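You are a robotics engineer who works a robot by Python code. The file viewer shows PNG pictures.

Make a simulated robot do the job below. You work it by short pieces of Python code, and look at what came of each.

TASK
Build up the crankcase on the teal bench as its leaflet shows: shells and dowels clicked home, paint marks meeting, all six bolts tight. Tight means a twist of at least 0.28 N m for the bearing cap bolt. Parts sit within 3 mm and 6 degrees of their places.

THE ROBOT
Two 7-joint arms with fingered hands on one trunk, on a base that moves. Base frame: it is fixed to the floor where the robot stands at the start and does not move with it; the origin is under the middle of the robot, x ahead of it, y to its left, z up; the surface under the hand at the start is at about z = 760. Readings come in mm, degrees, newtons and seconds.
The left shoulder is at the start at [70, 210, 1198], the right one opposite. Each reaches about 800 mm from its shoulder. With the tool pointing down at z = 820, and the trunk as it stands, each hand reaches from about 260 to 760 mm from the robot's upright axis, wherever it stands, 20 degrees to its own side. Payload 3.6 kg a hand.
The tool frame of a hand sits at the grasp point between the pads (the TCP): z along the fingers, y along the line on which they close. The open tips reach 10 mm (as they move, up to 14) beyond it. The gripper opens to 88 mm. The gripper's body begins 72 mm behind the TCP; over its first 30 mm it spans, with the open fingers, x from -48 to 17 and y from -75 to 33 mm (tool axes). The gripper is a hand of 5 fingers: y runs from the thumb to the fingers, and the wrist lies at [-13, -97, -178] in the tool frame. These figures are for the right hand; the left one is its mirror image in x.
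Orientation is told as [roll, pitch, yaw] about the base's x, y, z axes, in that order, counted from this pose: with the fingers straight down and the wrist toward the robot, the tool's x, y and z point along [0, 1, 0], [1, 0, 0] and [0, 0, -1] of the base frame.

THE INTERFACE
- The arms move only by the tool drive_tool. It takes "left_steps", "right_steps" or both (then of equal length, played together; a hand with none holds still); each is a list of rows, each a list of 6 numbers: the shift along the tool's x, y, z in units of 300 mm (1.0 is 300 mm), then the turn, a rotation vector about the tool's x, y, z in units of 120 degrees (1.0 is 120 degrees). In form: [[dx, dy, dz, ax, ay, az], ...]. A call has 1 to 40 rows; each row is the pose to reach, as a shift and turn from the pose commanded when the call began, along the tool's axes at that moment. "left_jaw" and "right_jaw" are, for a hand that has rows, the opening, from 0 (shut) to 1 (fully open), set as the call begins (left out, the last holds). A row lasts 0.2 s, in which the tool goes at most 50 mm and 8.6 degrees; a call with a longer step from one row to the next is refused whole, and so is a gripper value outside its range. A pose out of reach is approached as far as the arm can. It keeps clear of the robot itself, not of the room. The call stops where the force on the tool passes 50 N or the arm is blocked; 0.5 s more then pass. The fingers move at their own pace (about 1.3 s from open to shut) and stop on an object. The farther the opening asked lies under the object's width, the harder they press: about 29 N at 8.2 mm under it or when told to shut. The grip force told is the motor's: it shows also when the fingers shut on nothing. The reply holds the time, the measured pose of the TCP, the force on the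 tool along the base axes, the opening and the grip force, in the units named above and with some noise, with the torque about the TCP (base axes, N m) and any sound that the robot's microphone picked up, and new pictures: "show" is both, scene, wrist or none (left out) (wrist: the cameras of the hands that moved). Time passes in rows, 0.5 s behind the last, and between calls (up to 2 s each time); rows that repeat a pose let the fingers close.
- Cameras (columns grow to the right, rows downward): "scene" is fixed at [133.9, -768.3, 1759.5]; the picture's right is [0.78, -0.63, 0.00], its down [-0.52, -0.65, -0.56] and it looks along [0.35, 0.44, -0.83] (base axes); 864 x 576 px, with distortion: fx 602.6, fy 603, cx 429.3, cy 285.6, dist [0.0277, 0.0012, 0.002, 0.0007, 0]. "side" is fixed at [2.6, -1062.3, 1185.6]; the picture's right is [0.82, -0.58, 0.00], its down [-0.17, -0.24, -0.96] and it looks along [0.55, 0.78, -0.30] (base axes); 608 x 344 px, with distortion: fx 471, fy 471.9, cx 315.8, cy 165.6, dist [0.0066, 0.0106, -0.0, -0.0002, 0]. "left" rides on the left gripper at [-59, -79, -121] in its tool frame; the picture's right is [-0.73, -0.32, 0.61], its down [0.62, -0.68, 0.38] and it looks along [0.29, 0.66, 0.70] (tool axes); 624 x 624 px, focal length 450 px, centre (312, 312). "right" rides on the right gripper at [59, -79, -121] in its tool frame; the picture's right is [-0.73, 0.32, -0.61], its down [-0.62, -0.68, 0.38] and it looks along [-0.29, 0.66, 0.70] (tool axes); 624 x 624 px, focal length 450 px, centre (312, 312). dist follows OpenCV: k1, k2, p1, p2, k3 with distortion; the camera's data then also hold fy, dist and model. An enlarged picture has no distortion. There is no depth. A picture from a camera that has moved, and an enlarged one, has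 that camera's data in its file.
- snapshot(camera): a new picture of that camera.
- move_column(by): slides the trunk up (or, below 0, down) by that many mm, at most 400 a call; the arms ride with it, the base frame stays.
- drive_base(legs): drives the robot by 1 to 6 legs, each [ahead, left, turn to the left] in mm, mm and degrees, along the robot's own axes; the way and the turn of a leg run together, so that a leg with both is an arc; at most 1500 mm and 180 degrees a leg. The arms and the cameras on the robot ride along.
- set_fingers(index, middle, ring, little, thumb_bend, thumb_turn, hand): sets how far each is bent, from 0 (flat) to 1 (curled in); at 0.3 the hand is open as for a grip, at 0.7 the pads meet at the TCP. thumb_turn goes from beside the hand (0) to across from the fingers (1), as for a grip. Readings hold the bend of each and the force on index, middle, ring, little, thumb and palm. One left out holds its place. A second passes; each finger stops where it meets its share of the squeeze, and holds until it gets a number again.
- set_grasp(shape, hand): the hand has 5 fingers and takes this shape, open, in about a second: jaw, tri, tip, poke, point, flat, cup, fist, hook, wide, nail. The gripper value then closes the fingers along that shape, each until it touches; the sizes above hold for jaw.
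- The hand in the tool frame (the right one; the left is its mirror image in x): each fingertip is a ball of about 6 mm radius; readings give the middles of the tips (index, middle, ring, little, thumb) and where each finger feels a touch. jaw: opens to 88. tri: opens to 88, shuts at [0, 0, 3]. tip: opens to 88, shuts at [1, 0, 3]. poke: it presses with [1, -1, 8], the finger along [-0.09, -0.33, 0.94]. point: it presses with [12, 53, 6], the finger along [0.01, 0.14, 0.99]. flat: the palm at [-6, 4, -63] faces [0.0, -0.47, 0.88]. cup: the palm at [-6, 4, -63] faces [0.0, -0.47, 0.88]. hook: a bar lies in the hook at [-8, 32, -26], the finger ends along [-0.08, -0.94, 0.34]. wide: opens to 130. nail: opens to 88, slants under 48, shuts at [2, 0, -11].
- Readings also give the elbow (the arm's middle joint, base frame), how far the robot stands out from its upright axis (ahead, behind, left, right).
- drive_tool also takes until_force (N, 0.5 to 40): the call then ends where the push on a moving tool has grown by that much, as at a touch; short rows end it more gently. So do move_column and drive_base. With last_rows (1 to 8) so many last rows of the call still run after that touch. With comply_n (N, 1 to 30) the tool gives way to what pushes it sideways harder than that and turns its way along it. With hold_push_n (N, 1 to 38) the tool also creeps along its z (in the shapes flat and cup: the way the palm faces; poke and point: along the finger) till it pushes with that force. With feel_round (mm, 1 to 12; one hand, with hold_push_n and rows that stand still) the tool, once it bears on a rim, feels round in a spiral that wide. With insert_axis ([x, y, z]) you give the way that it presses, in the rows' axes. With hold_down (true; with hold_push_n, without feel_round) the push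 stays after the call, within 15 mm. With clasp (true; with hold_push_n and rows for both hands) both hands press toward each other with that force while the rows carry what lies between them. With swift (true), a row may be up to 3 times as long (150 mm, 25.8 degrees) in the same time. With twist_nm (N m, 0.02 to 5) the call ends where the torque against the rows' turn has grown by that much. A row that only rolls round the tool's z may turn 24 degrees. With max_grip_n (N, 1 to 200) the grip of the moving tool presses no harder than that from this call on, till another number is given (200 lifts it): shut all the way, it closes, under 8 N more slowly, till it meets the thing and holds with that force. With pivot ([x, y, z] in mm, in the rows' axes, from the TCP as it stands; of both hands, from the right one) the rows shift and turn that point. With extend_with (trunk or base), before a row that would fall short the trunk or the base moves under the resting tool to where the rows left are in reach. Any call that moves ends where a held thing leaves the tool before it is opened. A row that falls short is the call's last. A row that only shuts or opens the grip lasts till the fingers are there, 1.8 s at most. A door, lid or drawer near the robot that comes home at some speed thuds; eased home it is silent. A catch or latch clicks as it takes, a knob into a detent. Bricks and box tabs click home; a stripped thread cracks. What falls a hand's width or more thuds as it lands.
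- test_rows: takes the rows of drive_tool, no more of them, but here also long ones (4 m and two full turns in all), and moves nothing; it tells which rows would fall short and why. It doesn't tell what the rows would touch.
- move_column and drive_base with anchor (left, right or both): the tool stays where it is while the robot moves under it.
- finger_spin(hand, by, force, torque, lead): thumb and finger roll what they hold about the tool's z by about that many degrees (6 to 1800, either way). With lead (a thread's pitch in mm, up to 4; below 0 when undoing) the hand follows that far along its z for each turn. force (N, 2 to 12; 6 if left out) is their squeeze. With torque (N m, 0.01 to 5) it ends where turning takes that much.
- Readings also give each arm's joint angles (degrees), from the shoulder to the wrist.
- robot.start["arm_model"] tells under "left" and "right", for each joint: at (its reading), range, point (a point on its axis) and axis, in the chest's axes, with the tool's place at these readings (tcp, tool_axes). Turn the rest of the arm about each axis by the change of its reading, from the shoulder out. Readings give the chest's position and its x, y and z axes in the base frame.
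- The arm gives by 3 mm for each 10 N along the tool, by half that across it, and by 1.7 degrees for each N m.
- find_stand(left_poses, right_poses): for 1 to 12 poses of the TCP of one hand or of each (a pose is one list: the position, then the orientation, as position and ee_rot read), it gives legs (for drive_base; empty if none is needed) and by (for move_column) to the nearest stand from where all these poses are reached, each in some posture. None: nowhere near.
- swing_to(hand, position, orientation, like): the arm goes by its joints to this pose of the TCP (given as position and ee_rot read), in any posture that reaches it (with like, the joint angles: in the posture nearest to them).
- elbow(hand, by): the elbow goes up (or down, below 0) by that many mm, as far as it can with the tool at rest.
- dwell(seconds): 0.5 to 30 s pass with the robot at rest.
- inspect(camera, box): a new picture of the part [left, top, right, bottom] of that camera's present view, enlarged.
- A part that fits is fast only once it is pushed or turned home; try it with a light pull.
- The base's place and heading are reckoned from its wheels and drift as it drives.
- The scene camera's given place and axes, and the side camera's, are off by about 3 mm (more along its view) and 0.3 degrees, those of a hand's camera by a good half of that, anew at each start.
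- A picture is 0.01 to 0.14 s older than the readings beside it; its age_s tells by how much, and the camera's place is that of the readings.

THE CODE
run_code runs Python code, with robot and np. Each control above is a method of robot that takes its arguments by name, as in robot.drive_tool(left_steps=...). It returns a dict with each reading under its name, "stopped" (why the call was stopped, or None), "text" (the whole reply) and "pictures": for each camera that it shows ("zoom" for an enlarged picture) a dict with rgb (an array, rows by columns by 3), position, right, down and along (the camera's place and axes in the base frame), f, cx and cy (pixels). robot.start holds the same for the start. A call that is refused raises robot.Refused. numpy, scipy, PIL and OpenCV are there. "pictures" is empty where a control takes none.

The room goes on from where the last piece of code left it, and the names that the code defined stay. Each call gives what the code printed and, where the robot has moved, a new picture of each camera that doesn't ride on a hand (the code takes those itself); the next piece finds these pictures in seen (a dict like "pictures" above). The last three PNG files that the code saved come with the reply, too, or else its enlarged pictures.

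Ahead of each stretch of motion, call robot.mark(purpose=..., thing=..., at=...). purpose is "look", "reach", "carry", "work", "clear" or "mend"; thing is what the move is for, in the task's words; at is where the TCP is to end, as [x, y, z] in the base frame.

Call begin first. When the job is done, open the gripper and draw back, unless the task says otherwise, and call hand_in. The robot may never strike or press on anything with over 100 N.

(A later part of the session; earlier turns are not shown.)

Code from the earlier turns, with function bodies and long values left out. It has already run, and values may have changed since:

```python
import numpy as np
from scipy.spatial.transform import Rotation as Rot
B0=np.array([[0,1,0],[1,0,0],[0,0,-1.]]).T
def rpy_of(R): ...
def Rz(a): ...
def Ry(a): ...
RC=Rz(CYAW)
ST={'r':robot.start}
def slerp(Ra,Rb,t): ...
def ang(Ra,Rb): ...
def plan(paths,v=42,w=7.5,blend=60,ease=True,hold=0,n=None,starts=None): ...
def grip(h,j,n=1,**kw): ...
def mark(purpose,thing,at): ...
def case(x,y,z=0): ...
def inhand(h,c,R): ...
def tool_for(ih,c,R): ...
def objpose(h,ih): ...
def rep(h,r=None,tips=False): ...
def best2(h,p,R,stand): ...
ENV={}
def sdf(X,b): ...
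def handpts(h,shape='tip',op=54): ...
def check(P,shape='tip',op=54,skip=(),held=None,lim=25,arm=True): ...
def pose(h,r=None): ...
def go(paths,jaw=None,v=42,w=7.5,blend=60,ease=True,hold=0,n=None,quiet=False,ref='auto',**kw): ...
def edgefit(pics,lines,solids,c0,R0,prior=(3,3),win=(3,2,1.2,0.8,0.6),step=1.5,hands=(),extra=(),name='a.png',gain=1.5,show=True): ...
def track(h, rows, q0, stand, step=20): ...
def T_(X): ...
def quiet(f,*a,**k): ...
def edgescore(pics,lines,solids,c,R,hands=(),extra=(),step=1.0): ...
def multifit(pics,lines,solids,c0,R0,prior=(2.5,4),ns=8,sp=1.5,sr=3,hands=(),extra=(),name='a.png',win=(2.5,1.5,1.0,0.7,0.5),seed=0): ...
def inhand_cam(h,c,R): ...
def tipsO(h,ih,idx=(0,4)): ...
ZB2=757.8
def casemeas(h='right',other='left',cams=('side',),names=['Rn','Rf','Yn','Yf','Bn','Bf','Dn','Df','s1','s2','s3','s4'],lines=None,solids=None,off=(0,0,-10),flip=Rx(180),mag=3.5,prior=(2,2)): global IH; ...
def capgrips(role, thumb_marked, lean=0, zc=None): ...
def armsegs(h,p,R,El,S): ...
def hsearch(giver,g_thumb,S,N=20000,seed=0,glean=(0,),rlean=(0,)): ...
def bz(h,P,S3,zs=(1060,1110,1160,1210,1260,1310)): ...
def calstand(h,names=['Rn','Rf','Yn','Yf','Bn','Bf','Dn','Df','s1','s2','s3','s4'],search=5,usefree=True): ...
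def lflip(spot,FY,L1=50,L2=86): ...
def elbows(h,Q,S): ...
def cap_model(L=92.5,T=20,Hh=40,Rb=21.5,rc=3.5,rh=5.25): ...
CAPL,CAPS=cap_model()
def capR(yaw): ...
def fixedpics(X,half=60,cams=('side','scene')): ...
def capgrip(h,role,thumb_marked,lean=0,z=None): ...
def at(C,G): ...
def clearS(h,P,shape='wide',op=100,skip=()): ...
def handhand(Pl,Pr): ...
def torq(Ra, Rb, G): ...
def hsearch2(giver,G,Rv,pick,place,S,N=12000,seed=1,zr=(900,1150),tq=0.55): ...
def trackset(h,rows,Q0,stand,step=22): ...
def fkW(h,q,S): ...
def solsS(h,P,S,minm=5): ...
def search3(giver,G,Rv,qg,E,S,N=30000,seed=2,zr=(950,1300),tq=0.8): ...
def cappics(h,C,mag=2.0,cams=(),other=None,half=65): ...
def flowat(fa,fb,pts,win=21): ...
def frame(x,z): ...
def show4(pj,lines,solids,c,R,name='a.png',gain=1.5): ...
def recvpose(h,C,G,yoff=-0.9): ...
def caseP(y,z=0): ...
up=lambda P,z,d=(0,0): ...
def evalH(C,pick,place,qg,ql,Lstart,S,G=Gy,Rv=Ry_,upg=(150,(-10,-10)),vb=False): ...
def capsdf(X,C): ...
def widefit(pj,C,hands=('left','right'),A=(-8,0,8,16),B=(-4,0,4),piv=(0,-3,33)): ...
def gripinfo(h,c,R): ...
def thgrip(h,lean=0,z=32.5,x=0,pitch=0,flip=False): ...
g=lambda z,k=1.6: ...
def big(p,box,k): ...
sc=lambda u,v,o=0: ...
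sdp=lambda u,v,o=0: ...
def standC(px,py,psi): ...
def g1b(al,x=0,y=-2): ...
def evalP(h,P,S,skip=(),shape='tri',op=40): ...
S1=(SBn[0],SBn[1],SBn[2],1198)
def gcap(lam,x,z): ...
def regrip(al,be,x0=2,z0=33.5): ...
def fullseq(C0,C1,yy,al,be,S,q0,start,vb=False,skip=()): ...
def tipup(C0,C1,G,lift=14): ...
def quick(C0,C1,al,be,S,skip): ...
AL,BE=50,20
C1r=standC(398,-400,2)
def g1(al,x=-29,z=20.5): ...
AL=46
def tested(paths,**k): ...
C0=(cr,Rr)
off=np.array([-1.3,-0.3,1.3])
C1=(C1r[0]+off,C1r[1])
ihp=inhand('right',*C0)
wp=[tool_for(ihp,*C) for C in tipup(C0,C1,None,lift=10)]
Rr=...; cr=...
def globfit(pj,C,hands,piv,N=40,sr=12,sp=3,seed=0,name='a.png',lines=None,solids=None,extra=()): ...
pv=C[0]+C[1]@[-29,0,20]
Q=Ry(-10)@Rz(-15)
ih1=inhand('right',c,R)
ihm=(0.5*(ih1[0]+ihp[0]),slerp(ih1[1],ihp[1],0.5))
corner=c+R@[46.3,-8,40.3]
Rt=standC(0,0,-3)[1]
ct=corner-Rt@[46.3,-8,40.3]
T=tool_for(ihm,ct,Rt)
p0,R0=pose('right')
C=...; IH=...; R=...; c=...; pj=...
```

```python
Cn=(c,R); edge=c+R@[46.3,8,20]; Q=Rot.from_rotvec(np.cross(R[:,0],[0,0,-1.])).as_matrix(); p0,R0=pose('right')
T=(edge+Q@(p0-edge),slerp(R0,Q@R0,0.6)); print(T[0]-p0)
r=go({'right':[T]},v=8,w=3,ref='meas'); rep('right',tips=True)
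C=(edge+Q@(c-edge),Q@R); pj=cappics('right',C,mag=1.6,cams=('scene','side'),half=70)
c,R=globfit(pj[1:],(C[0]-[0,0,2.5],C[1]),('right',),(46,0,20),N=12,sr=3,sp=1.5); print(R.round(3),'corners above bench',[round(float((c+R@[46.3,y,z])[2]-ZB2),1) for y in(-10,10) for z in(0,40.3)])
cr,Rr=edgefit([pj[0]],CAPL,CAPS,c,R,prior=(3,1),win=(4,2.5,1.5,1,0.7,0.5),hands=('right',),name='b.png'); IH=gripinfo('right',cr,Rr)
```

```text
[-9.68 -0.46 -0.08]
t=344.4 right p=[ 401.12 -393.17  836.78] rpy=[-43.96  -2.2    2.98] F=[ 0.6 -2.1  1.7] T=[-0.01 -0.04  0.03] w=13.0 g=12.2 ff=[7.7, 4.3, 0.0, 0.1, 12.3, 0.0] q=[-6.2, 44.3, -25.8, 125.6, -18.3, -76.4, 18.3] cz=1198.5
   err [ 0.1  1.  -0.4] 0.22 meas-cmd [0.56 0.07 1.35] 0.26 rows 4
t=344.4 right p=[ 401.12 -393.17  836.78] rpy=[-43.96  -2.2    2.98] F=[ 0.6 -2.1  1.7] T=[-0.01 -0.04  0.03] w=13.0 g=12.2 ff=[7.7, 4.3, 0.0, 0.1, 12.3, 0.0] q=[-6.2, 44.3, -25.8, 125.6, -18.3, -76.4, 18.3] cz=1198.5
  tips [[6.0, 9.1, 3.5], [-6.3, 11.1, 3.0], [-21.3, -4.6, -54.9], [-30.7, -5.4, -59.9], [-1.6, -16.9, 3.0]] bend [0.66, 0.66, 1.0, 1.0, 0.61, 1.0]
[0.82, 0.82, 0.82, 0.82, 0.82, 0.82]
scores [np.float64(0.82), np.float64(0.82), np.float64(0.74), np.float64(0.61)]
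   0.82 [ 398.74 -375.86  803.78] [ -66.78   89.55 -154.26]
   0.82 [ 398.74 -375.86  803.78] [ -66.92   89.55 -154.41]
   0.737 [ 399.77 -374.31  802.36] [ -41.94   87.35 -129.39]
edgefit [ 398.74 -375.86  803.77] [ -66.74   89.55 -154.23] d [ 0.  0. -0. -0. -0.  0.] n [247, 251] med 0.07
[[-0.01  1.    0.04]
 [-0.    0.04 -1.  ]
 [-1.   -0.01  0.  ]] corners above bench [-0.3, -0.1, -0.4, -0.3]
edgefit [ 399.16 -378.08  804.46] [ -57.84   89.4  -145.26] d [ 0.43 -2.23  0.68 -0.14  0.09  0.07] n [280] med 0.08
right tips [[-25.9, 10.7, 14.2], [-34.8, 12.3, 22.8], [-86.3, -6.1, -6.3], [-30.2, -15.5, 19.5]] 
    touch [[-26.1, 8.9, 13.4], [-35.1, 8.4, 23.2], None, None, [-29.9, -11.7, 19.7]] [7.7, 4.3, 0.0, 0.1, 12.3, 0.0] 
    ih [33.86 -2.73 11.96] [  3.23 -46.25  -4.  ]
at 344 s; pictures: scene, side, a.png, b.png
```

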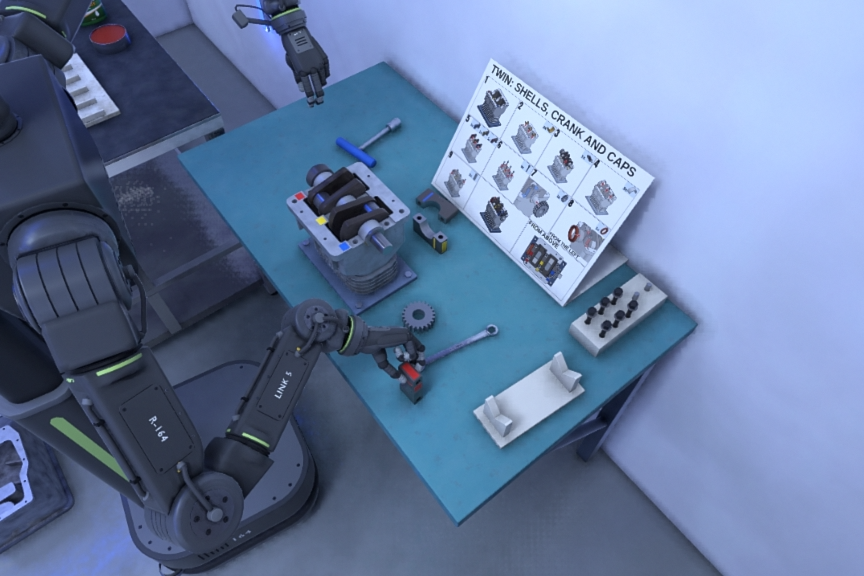

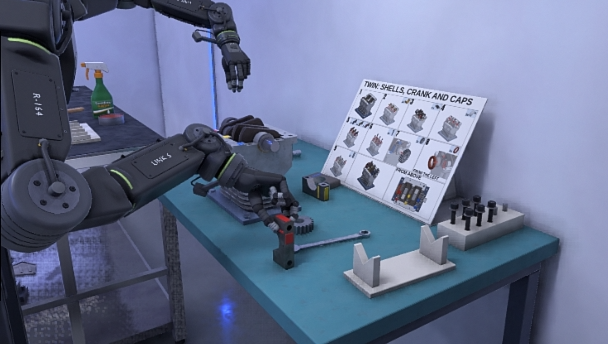

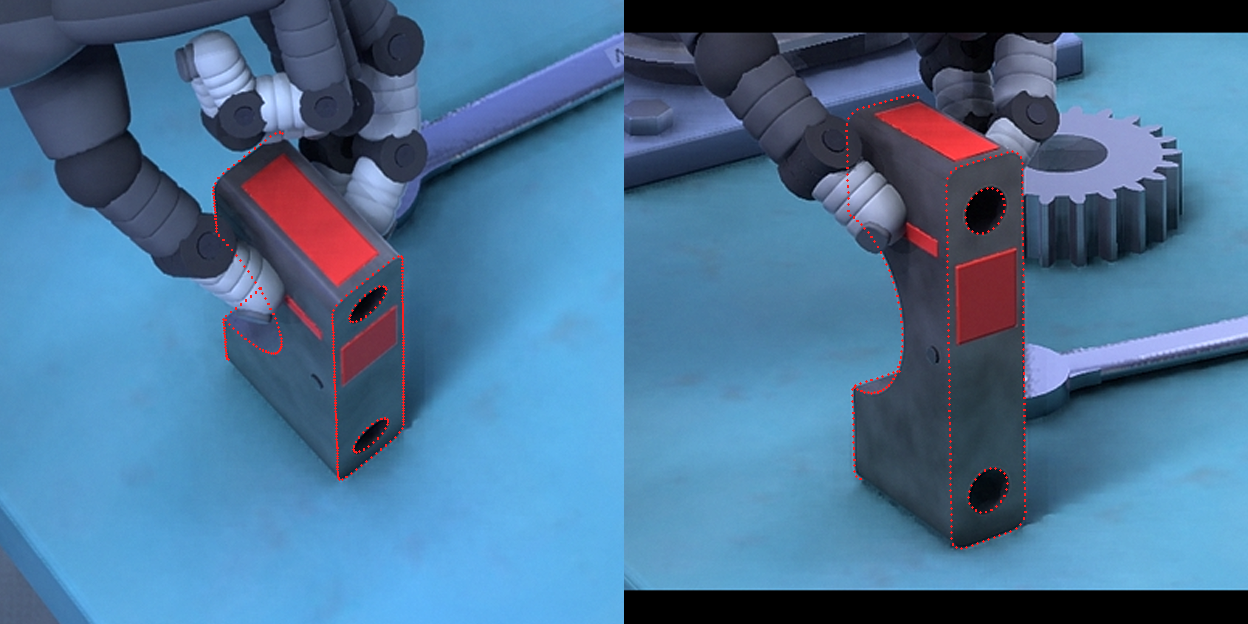

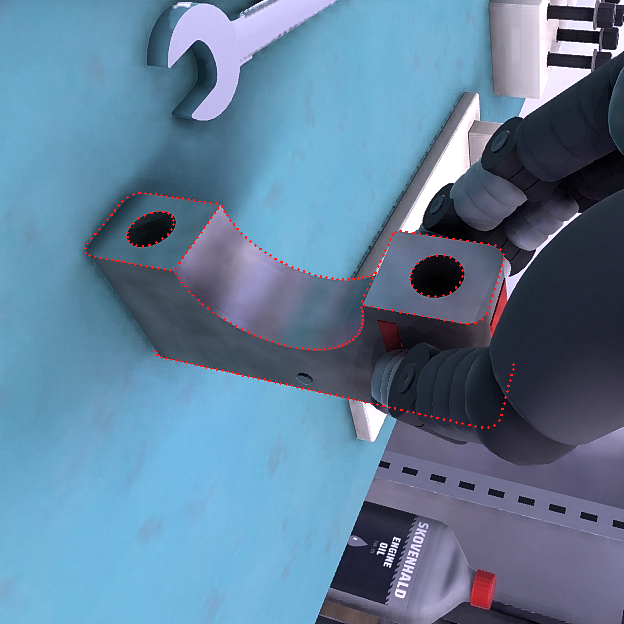

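```python
Cs=(c,R); Ch_=(cr,Rr)
def gcap(lam,x,z,roll=2.5):
    R=Rz(90)@B0@Ry(lam)@Rz(roll); return np.array([x,0,z])-R@np.array([0,0,3.3]),R
def regrip(al,be,x0=2,z0=33.0): return [gcap(-(180-al),-29,20.5),gcap(-(180-al)+22,-38,23),gcap(-90,-42,28),gcap(-55,-26,37),gcap(-be-6,-6,37),gcap(-be,x0,z0)]
Cm=(c+np.array([-0.3,-1,1.]),R)
wp=[at(Cm,G) for G in regrip(AL,BE)[1:]]
Pp,rows=plan({'right':wp},v=30,w=6.5,blend=10); r=robot.test_rows(**rows); print(r['text'])
v,Q=track('right',Pp['right'],ST['r']['right_joint angles'],S1); print(v,Q[::3].round(),Q[-1].round())
Hh=handpts('right','tri',44); Hh=Hh[(Hh[:,2]>-100)]
print('hand-cap gap',[round(float((capsdf(p+Hh[:,:3]@Rr_.T,Cm)-Hh[:,3]).min()),1) for p,Rr_ in Pp['right']]); check(Pp,'tri',44,skip=('redcap',),lim=40)
```

```text
every row is in reach
right fingertips at the last pose, as now bent (base frame): [[414.0, -400.0, 806.0], [414.0, -405.0, 794.0], [402.0, -465.0, 802.0], [401.0, -472.0, 794.0], [387.0, -404.0, 801.0]]
6.751791366027764 [[-12.  28. -10. 125. -18. -71.   0.]
 [-10.  41.  -7. 126.   8. -73.  10.]
 [-11.  47.   2. 121.  36. -67.  11.]
 [-11.  48.   7. 110.  61. -62.   2.]
 [ -7.  42.  12.  95.  81. -68. -10.]
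 [ -1.  45.   5.  77. 104. -70. -19.]
 [  9.  48. -14.  57. 130. -74. -30.]] [ 11.  49. -19.  55. 135. -74. -33.]
hand-cap gap [8.8, 9.3, 9.7, 10.1, 10.4, 10.5, 10.5, 10.5, 10.5, 10.5, 10.5, 10.5, 10.5, 10.5, 10.5, 10.5, 10.5, 10.5, 10.5, 10.5]
right hand clearance {'bench': (12.6, 19, (-38, 27, -33)), 'stand': (35.0, 19, (-35, 18, -68)), 'jaws': (39.0, 19, (-7, 28, 3))} 
   arm (min,max over elbow, row) {} 
   margins [18, 16, 11, 17, 18, 20, 22, 25, 29, 33, 38, 43, 45, 39, 44, 37, 29, 21, 17, 14]
at 344 s; pictures: scene, side
```

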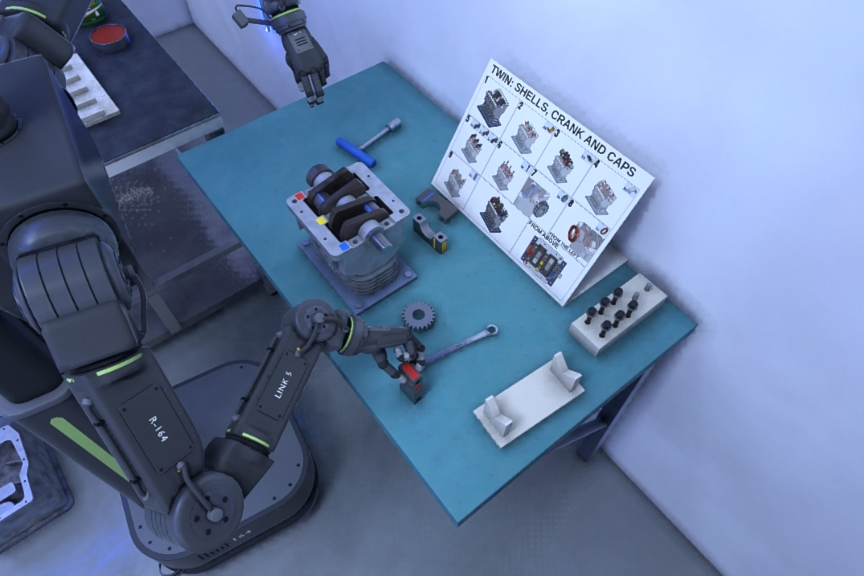

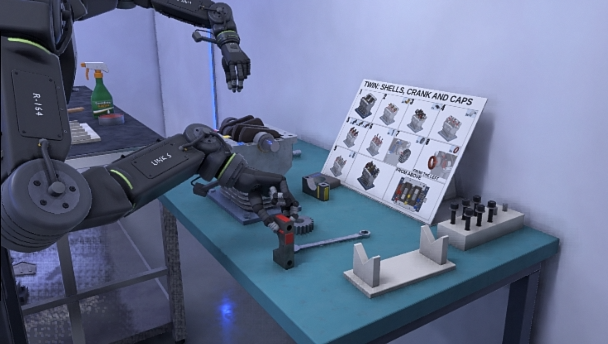

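```python
mark('reach','red bearing cap',wp[-1][0])
r=grip('right',50/88)
pj=cappics('right',Cs,mag=1.6,cams=('scene','side'),half=70)
c,R=edgefit(pj[1:],CAPL,CAPS,*Cs,prior=(2,2),win=(2,1.5,1,0.7,0.5),hands=('right',),name='b.png'); sc_=edgescore(pj[1:],CAPL,CAPS,c,R,('right',),()); print(c-Cs[0],ang(R,Cs[1]),sc_)
if sc_>0.6 and np.linalg.norm(c-Cs[0])<2 and ang(R,Cs[1])<3:
    Cs=(c,R); Cm=(c+np.array([-0.3,-1,1.]),R); wp=[at(Cm,G) for G in regrip(AL,BE)[1:]]
    r=go({'right':wp},v=30,w=6.5,blend=10,ref='meas'); rep('right',tips=True)
    pj=cappics('right',Cs,mag=1.6,cams=('scene','side'),half=70)
    c,R=edgefit(pj[1:],CAPL,CAPS,*Cs,prior=(2,2),win=(2,1.5,1,0.7,0.5),hands=('right',),name='b.png')
    cr,Rr=multifit([pj[0]],CAPL,CAPS,c,R,prior=(3,0.5),sr=0.2,ns=5,hands=('right',),name='a.png'); print(cr-c); gripinfo('right',cr,Rr) if 'right_touch' in r else print(tipsO('right',inhand_cam('right',cr,Rr),(0,1,4)))
```

```text
t=347.1 right p=[ 400.67 -394.07  835.97] rpy=[-43.96  -2.17   3.08] F=[-0.8  0.4  0.2] T=[-0.01 -0.03  0.03] w=51.8 g=0.1 ff=[0.1, 0.1, 0.1, 0.0, 0.1, 0.0] q=[-6.3, 44.3, -25.8, 125.5, -18.4, -76.3, 18.3] cz=1198.5
  tips [[6.6, 30.6, 3.7], [-7.3, 30.9, 2.6], [-21.0, -5.2, -45.9], [-29.9, -7.4, -53.0], [-0.8, -31.6, 3.1]] bend [0.47, 0.48, 0.95, 0.96, 0.46, 1.0]
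edgefit [ 398.36 -375.96  803.85] [ 68.23  89.94 -19.51] d [-0.38 -0.1   0.07  0.17 -0.46 -0.26] n [252, 271] med 0.07
[-0.38 -0.1   0.07] 0.5579672942628082 0.8059723840331727
t=351.6 right p=[ 399.72 -412.46  803.42] rpy=[69.86  2.23  1.66] F=[-0.1 -0.3 -0.2] T=[0.04 0.02 0.  ] w=51.8 g=0.1 ff=[0.1, 0.0, 0.0, 0.1, 0.0, 0.0] q=[7.4, 43.5, -6.3, 56.3, 123.8, -77.7, -29.0] cz=1198.3
   err [ 0.24  0.57 -0.57] 0.3 meas-cmd [ 0.4  -0.27 -0.08] 0.19 rows 20
t=351.6 right p=[ 399.72 -412.46  803.42] rpy=[69.86  2.23  1.66] F=[-0.1 -0.3 -0.2] T=[0.04 0.02 0.  ] w=51.8 g=0.1 ff=[0.1, 0.0, 0.0, 0.1, 0.0, 0.0] q=[7.4, 43.5, -6.3, 56.3, 123.8, -77.7, -29.0] cz=1198.3
  tips [[6.6, 30.6, 3.7], [-7.3, 30.9, 2.6], [-21.0, -5.2, -45.9], [-29.9, -7.4, -53.0], [-0.8, -31.6, 3.1]] bend [0.47, 0.48, 0.95, 0.96, 0.46, 1.0]
edgefit [ 398.26 -376.06  804.08] [98.2  89.94 10.46] d [-0.09 -0.11  0.23  0.03 -0.    0.01] n [275, 90] med 0.06
scores [np.float64(0.9), np.float64(0.9), np.float64(0.9), np.float64(0.9), np.float64(0.3)]
   0.905 [ 398.14 -376.09  805.77] [ 23.25  89.96 -64.44]
   0.905 [ 398.14 -376.08  805.77] [ 44.18  89.96 -43.5 ]
   0.905 [ 398.16 -376.06  805.75] [ 23.08  89.95 -64.61]
edgefit [ 398.14 -376.07  805.76] [  6.84  89.95 -80.85] d [ 0.    0.01 -0.01 -0.01  0.01  0.01] n [199] med 0.05
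[-0.12 -0.01  1.68]
[[ -1.11  30.71  31.59]
 [ 11.56  30.45  37.4 ]
 [  3.14 -31.73  34.07]]
at 352 s; pictures: scene, side, b.png, a.png
```

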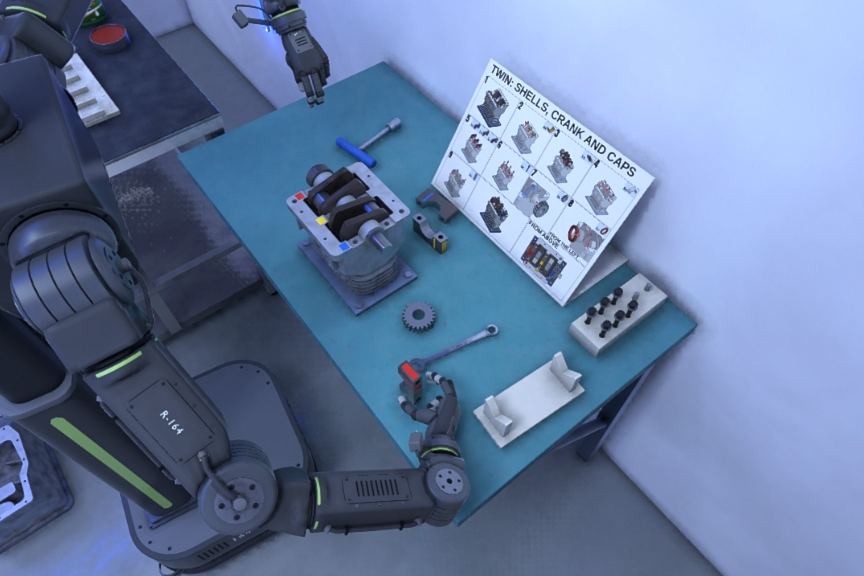

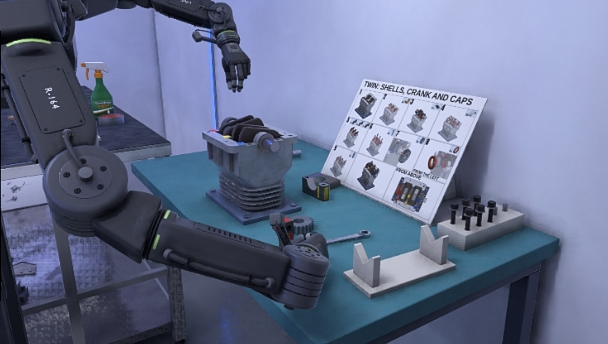

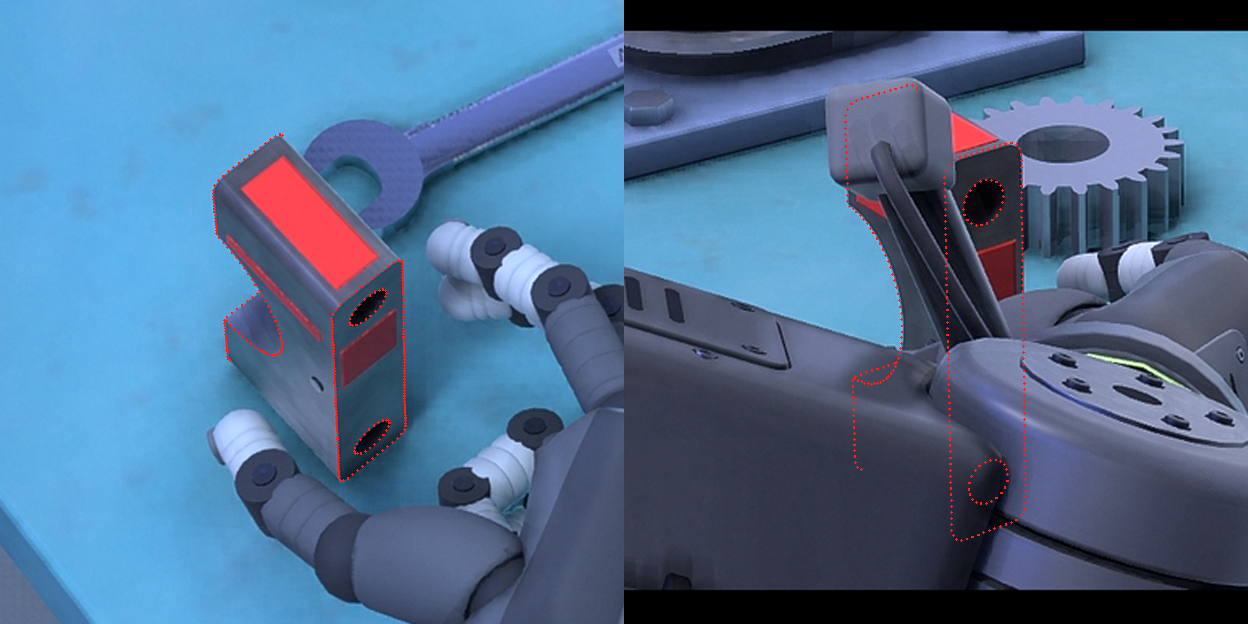

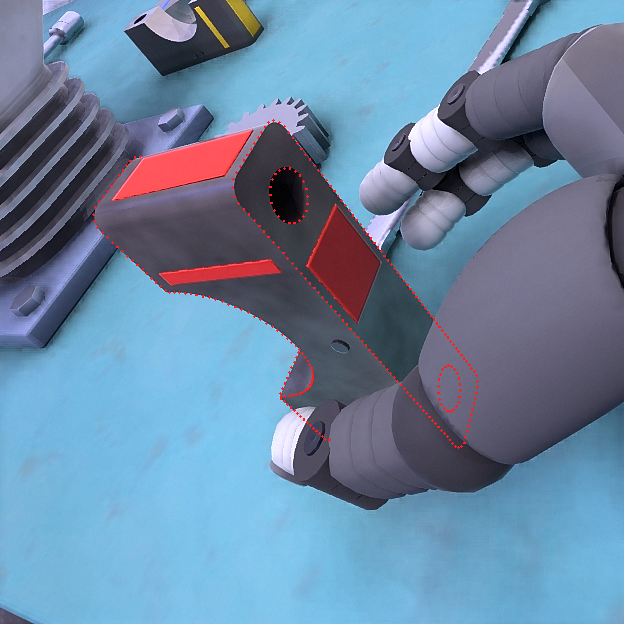

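```python
Cs=(c,R); Ch_=(cr,Rr); G2=gcap(-17,0,31.5); T=recvpose('right',Ch_,G2,yoff=-1.2); p0,R0=pose('right'); print(T[0]-p0,ang(T[1],R0))
if tested({'right':[T]},n=2,hold=1):
    r=go({'right':[T]},jaw={'right':0.05},n=2,hold=6,ref='meas',max_grip_n=14); rep('right',tips=True)
    pj=cappics('right',Cs,mag=1.6,cams=('scene','side'),half=70)
    cr,Rr=multifit([pj[0]],CAPL,CAPS,*Ch_,prior=(3,3),sr=1.5,ns=5,hands=('right',),name='a.png'); print(cr-Ch_[0],np.degrees(Rot.from_matrix(Ch_[1].T@Rr).as_rotvec())); IH=gripinfo('right',cr,Rr)
```

```text
[1.22 2.41 3.5 ] 3.1222379205364863
3 rows ['every row is in reach']
t=354.1 right p=[ 401.09 -411.07  806.38] rpy=[72.83  2.46  1.36] F=[-0.1  0.4  0.3] T=[ 0.02  0.01 -0.02] w=13.6 g=14.2 ff=[6.2, 6.9, 0.0, 0.0, 13.8, 0.0] q=[8.4, 45.0, -10.7, 55.1, 129.6, -77.3, -29.4] cz=1197.8
   err [ 0.16 -1.02 -0.54] 0.23 meas-cmd [ 0.48 -1.55 -0.79] 0.23 rows 8
t=354.1 right p=[ 401.09 -411.07  806.38] rpy=[72.83  2.46  1.36] F=[-0.1  0.4  0.3] T=[ 0.02  0.01 -0.02] w=13.6 g=14.2 ff=[6.2, 6.9, 0.0, 0.0, 13.8, 0.0] q=[8.4, 45.0, -10.7, 55.1, 129.6, -77.3, -29.4] cz=1197.8
  tips [[8.5, 11.8, 2.8], [-7.1, 12.6, 3.4], [-20.7, -5.2, -54.5], [-29.9, -4.6, -59.4], [0.4, -15.6, 1.9]] bend [0.65, 0.65, 1.0, 1.0, 0.61, 1.0]
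scores [np.float64(0.85), np.float64(0.79), np.float64(0.71), np.float64(0.71), np.float64(0.35)]
   0.845 [ 397.87 -377.15  806.89] [146.35  87.96  62.3 ]
   0.788 [ 397.44 -378.02  805.84] [ -27.67   88.98 -111.59]
   0.709 [ 396.98 -379.59  807.16] [ -27.07   89.33 -113.28]
edgefit [ 397.66 -377.58  806.83] [145.63  88.29  61.52] d [-0.21 -0.43 -0.06 -0.31  0.14 -0.06] n [154] med 0.08
[-0.48 -1.51  1.07] [-3.58  1.49  0.92]
right tips [[-5.5, 13.1, 29.3], [9.5, 12.6, 33.7], [2.7, -9.5, 91.3], [0.3, -14.9, 30.5]] 
    touch [[-3.9, 8.7, 28.7], [9.5, 8.5, 33.4], None, None, [0.8, -10.8, 30.7]] [6.2, 6.9, 0.0, 0.0, 13.8, 0.0] 
    ih [11.51 -3.24 31.46] [176.52 -18.75 176.4 ]
at 354 s; pictures: scene, side, a.png
```

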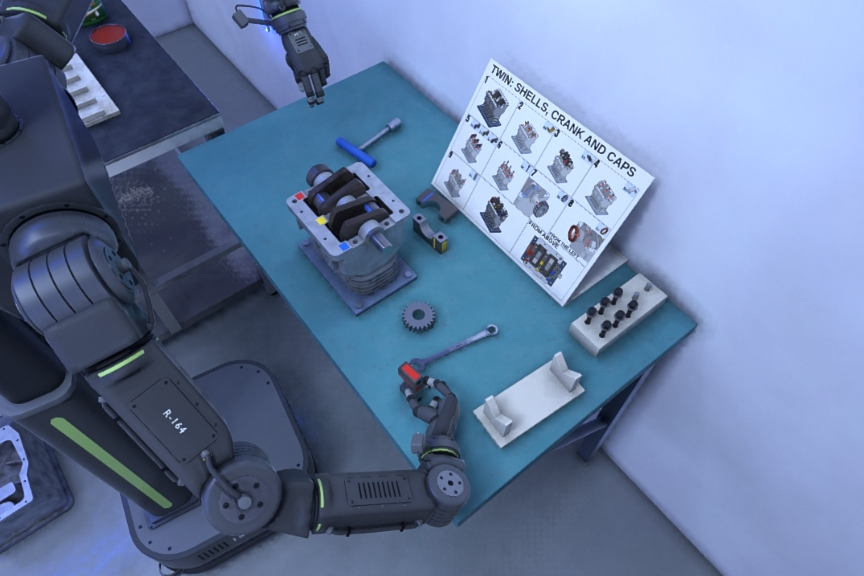

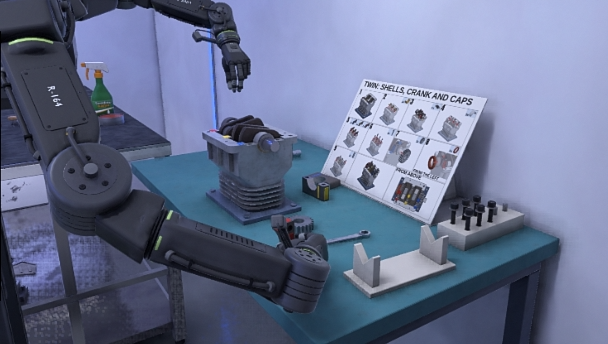

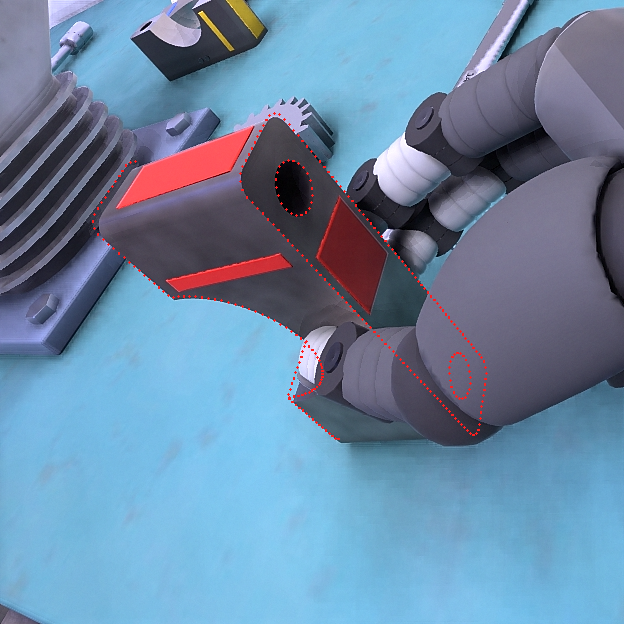

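```python
ENV.pop('redcap',None)
ihp=inhand('right',cr,Rr); p0,R0=pose('right')
Cup=(np.array([420,-335,ZB2+34]),Rz(-40)); Tup=tool_for(ihp,*Cup)
wp=[(p0+[0,0,14],R0),(0.6*p0+0.4*Tup[0]+[0,0,22],slerp(R0,Tup[1],0.4)),Tup]
Pp,rows=plan({'right':wp},v=28,w=6,blend=15)
CORN=np.array([[x,y,z] for x in(-46.3,46.3) for y in(-10.5,10.5) for z in(0,40.3)]+[[x,0,z] for x in(-23,0,23) for z in(0,40.3)])
def capclear(rows,ih,skip=()):
    return min((round(float(sdf(p+(ih[0]+CORN@ih[1].T)@Rr_.T,b).min()),1),k,i) for i,(p,Rr_) in enumerate(rows) for k,b in ENV.items() if k not in skip)
print(capclear(Pp['right'][3:],ihp),rpy_of(Tup[1])); check(Pp,'tri',24,lim=30)
if tested({'right':wp},v=28,w=6,blend=15):
    mark('carry','red bearing cap',Tup[0])
    r=go({'right':wp},v=28,w=6,blend=15,ref='meas'); rep('right',tips=True)
    C=objpose('right',IH); pj=cappics('right',C,mag=1.6,cams=('scene','side'),half=70)
    c,R=globfit(pj,C,('right',),(0,0,31),N=12,sr=3,sp=1); IH=gripinfo('right',c,R)
```

```text
(10.6, 'jaws', 0) [-18.39  -4.6   46.68]
right hand clearance {'bench': (22.9, 0, (-38, 27, -33))} 
   arm (min,max over elbow, row) {} 
   margins [14, 17, 21, 25, 30, 34, 38, 42, 47, 49, 46, 42, 39, 36, 33, 31, 28, 27, 26]
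19 rows ['every row is in reach']
t=358.5 right p=[ 419.77 -334.37  825.72] rpy=[-18.38  -4.99  46.62] F=[-0.2  0.  -3.5] T=[0.04 0.   0.01] w=13.1 g=13.9 ff=[6.5, 6.2, 0.0, 0.1, 13.3, 0.0] q=[-5.5, 59.2, -18.3, 118.2, 54.4, -40.2, -30.3] cz=1198.0
   err [0.08 0.4  0.25] 0.4 meas-cmd [ 0.37 -0.33 -0.27] 0.3 rows 19
t=358.5 right p=[ 419.77 -334.37  825.72] rpy=[-18.38  -4.99  46.62] F=[-0.2  0.  -3.5] T=[0.04 0.   0.01] w=13.1 g=13.9 ff=[6.5, 6.2, 0.0, 0.1, 13.3, 0.0] q=[-5.5, 59.2, -18.3, 118.2, 54.4, -40.2, -30.3] cz=1198.0
  tips [[7.9, 10.7, 4.3], [-6.7, 11.0, 2.1], [-20.3, -3.8, -54.8], [-31.2, -4.1, -58.7], [0.1, -15.7, 2.0]] bend [0.65, 0.65, 1.0, 1.0, 0.61, 1.0]
[0.85, 0.85, 0.85, 0.85, 0.85, 0.85]
scores [np.float64(0.85), np.float64(0.85), np.float64(0.85), np.float64(0.85)]
   0.847 [ 420.17 -335.55  791.27] [  0.12  -3.29 -42.76]
   0.846 [ 420.16 -335.55  791.28] [  0.11  -3.29 -42.75]
   0.846 [ 420.16 -335.55  791.27] [  0.11  -3.29 -42.75]
edgefit [ 420.16 -335.55  791.27] [  0.11  -3.29 -42.75] d [-0.   -0.   -0.   -0.    0.01  0.  ] n [152, 107, 252] med 0.15
right tips [[-5.5, 11.3, 28.6], [8.0, 10.9, 34.5], [6.0, -8.7, 91.5], [0.9, -15.4, 30.6]] 
    touch [[-6.1, 8.5, 30.0], [8.8, 8.0, 34.4], None, None, [0.5, -12.1, 31.1]] [6.5, 6.2, 0.0, 0.1, 13.3, 0.0] 
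    ih [ 9.53 -2.91 32.38] [175.45 -15.16 178.96]
at 359 s; pictures: scene, side, a.png
```

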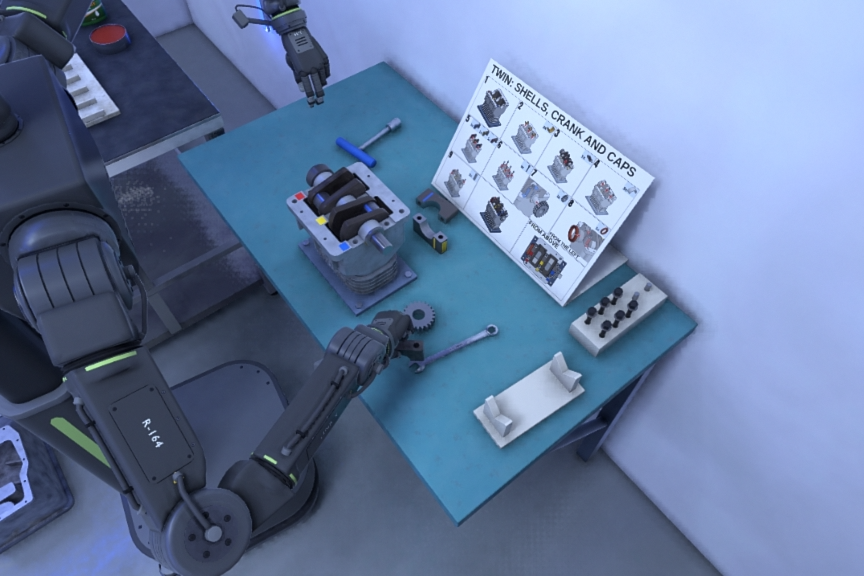

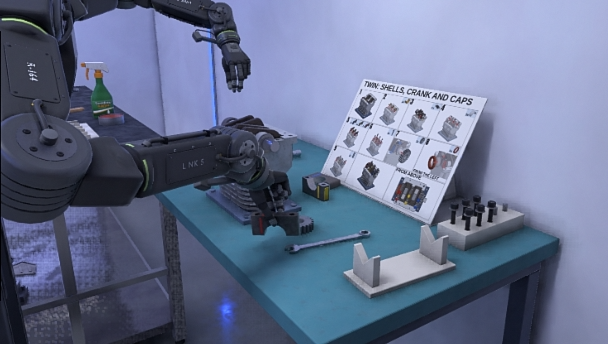

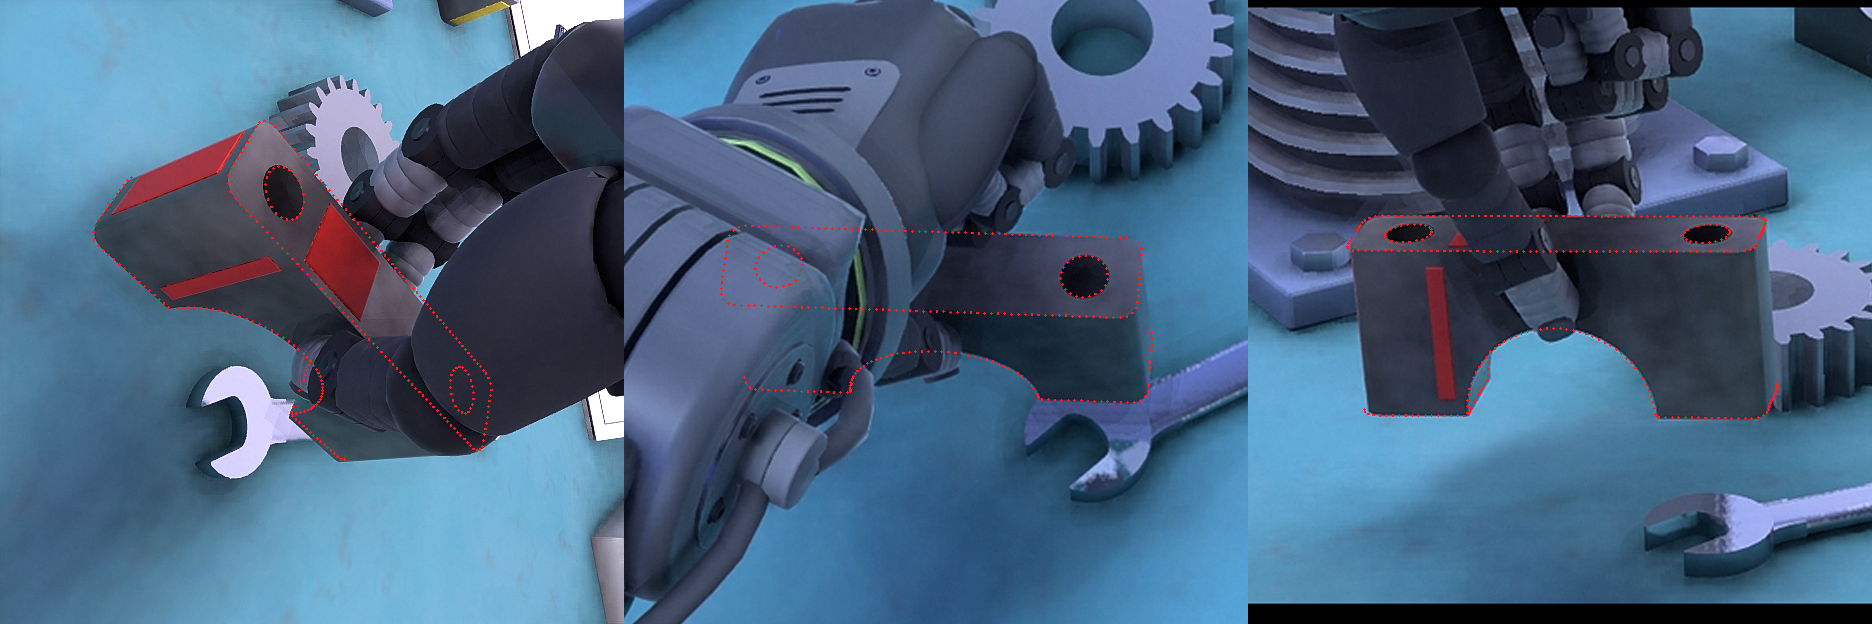

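```python
ihp=inhand('right',c,R); p0,R0=pose('right')
Th=tool_for(ihp,case(0,75,38),RC); Tm=tool_for(ihp,case(-25,-150,50),Rz(-14)@RC); Tm2=tool_for(ihp,case(0,20,52),RC)
wp=[(p0+[0,10,70],slerp(R0,Th[1],0.2)),Tm,Tm2,Th]
Pp,rows=plan({'right':wp},v=34,w=6,blend=40); print(capclear(Pp['right'],ihp)); check(Pp,'tri',24,lim=30); print(handhand(pose('left'),Th))
def capmeas(y0,other='left',cams=('side',),mag=1.5,prior=(2,2)):
    pj,c,R=casemeas('right',other,cams,lines=CAPL,solids=CAPS,off=(0,0,20),flip=np.eye(3),mag=mag,prior=prior)
    d=(c-case(0,y0,0))@RC; e=Rot.from_matrix(RC.T@R).as_euler('xyz',degrees=True); print('OFFSET',d,e); return pj,c,R
if tested({'right':wp},v=34,w=6,blend=40) and capclear(Pp['right'],ihp)[0]>3:
    mark('carry','red bearing cap',Th[0])
    r=go({'right':wp},v=34,w=6,blend=40); rep('right',tips=True); IH=ihp
    pj,c,R=capmeas(75)
```

```text
(4.0, 'crankin', 14)
right hand clearance {'crankin': (26.5, 14, (0, -18, 3))} 
   arm (min,max over elbow, row) {} 
   margins [25, 22, 20, 20, 20, 22, 24, 25, 26, 27, 30, 32, 34, 35, 36]
45.795716180279776
15 rows ['every row is in reach']
t=362.8 right p=[ 496.67  -18.44 1000.53] rpy=[-15.12  -4.85  87.77] F=[-0.3 -0.2 -2.5] T=[-0.02  0.   -0.02] w=13.2 g=14.0 ff=[5.8, 6.8, 0.1, 0.0, 13.1, 0.0] q=[61.4, 23.4, -61.6, 108.1, 73.3, -68.1, -28.4] cz=1196.6
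   err [ 1.86 -0.53 -0.13] 0.17 meas-cmd [ 1.87 -0.51 -0.13] 0.17 rows 15
t=362.8 right p=[ 496.67  -18.44 1000.53] rpy=[-15.12  -4.85  87.77] F=[-0.3 -0.2 -2.5] T=[-0.02  0.   -0.02] w=13.2 g=14.0 ff=[5.8, 6.8, 0.1, 0.0, 13.1, 0.0] q=[61.4, 23.4, -61.6, 108.1, 73.3, -68.1, -28.4] cz=1196.6
  tips [[7.0, 10.9, 4.4], [-7.8, 11.1, 2.9], [-20.3, -3.8, -54.8], [-31.2, -4.1, -58.7], [0.6, -15.9, 1.7]] bend [0.64, 0.65, 1.0, 1.0, 0.61, 1.0]
right ['Rn', 'Dn', 's3']
localize right [ 0.93  0.27 -0.12  0.01  0.03 -0.08] res [0.02 0.06 0.03]
left ['Rn', 'Dn', 's1', 's2', 's3', 's4']
localize left [ 0.18  2.54 -0.84 -0.   -0.02 -0.07] res [0.03 0.04 0.02 0.08 0.06 0.07]
scores [np.float64(0.66), np.float64(0.66), np.float64(0.66), np.float64(0.66), np.float64(0.45)]
   0.658 [498.58 -19.07 966.  ] [-0.95 -1.56 -3.38]
   0.658 [498.58 -19.07 966.  ] [-0.95 -1.56 -3.37]
   0.658 [498.58 -19.07 966.  ] [-0.95 -1.56 -3.38]
edgefit [498.58 -19.07 966.  ] [-0.95 -1.56 -3.37] d [-0. -0. -0.  0. -0.  0.] n [164, 58, 224] med 0.08
in case [ 4.69 74.58 37.79] [-0.95 -1.56 -2.22]
TIPC in part [ 0.94 -0.06 31.41] tips in case [[-1.4  86.69 67.19]
 [ 3.49 59.51 69.18]] [-15.18  -4.89  87.62]
OFFSET [ 4.69 -0.42 37.79] [-0.95 -1.56 -2.22]
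at 363 s; pictures: scene, side, _t.png, a.png
```

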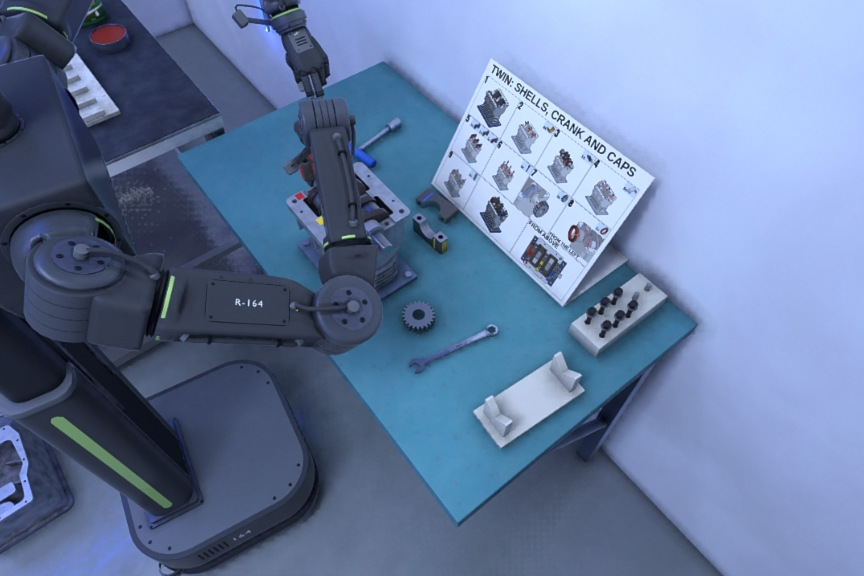

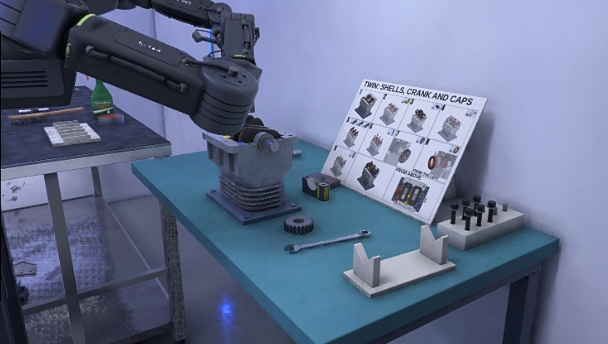

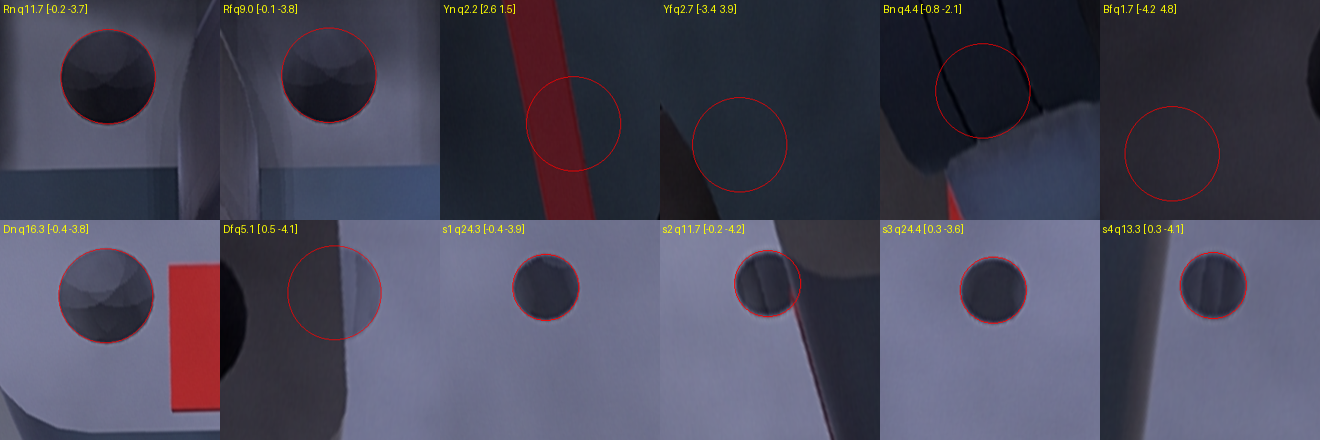

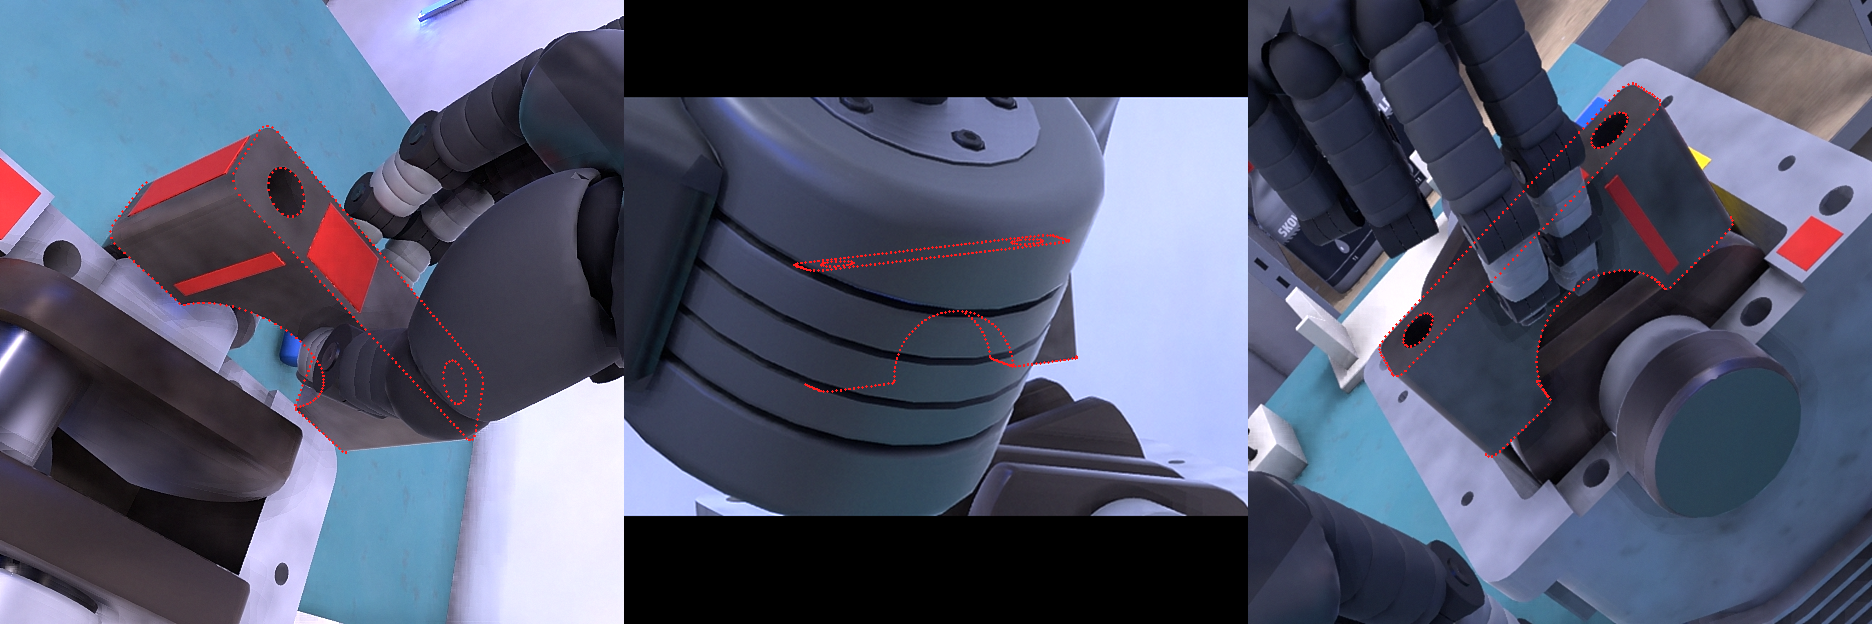

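```python
def capto(y0,z,dx=0,dy=0,via=None,**kw):
    T=tool_for(IH,case(dx,y0+dy,z),RC); wp=[T] if via is None else [tool_for(IH,case(dx,y0+dy,via),RC),T]
    return go({'right':wp},ref='meas',**kw)
print(Rot.from_matrix(IH[1]).as_euler('xyz',degrees=True))
r=capto(75,27,dy=0.3,via=36,v=6,w=2,blend=2)
pj,c,R=capmeas(75,cams=()); print(Rot.from_matrix(IH[1]).as_euler('xyz',degrees=True))
```

```text
[ 173.93  -13.53 -179.12]
t=364.2 right p=[493.01 -17.48 989.66] rpy=[-13.53  -5.66  89.71] F=[-0.4  0.3 -2.6] T=[ 0.01 -0.01 -0.03] w=13.2 g=13.8 ff=[5.7, 6.9, 0.0, 0.0, 13.1, 0.1] q=[60.0, 23.6, -61.6, 106.8, 75.8, -67.3, -32.0] cz=1196.6
   err [-1.09  0.78 -0.1 ] 0.22 meas-cmd [ 1.99  0.29 -0.23] 0.34 rows 5
right ['Rn', 'Dn', 's3']
localize right [ 2.02 -0.56  0.18 -0.    0.01 -0.05] res [0.02 0.04 0.02]
left ['Rn', 'Dn', 'Df', 's1', 's2', 's3', 's4']
localize left [ 0.24  2.62 -0.78 -0.   -0.02 -0.08] res [0.02 0.07 0.02 0.01 0.1  0.07 0.07]
scores [np.float64(0.89), np.float64(0.89), np.float64(0.89), np.float64(0.89), np.float64(0.89)]
   0.888 [494.67 -18.09 955.01] [-0.1  -0.25 -1.29]
   0.888 [494.67 -18.09 955.02] [-0.1  -0.25 -1.28]
   0.888 [494.67 -18.09 955.01] [-0.1  -0.25 -1.28]
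edgefit [494.67 -18.09 955.02] [-0.1  -0.25 -1.28] d [ 0.    0.    0.    0.   -0.    0.01] n [150, 223] med 0.08
in case [ 0.76 75.48 26.8 ] [-0.1  -0.25 -0.12]
TIPC in part [ 0.94 -0.12 31.44] tips in case [[-5.12 86.85 56.58]
 [ 0.84 59.85 58.02]] [-13.54  -5.7   89.61]
OFFSET [ 0.76  0.48 26.8 ] [-0.1  -0.25 -0.12]
[ 174.    -13.2  -179.11]
at 364 s; pictures: scene, side, _t.png, a.png
```

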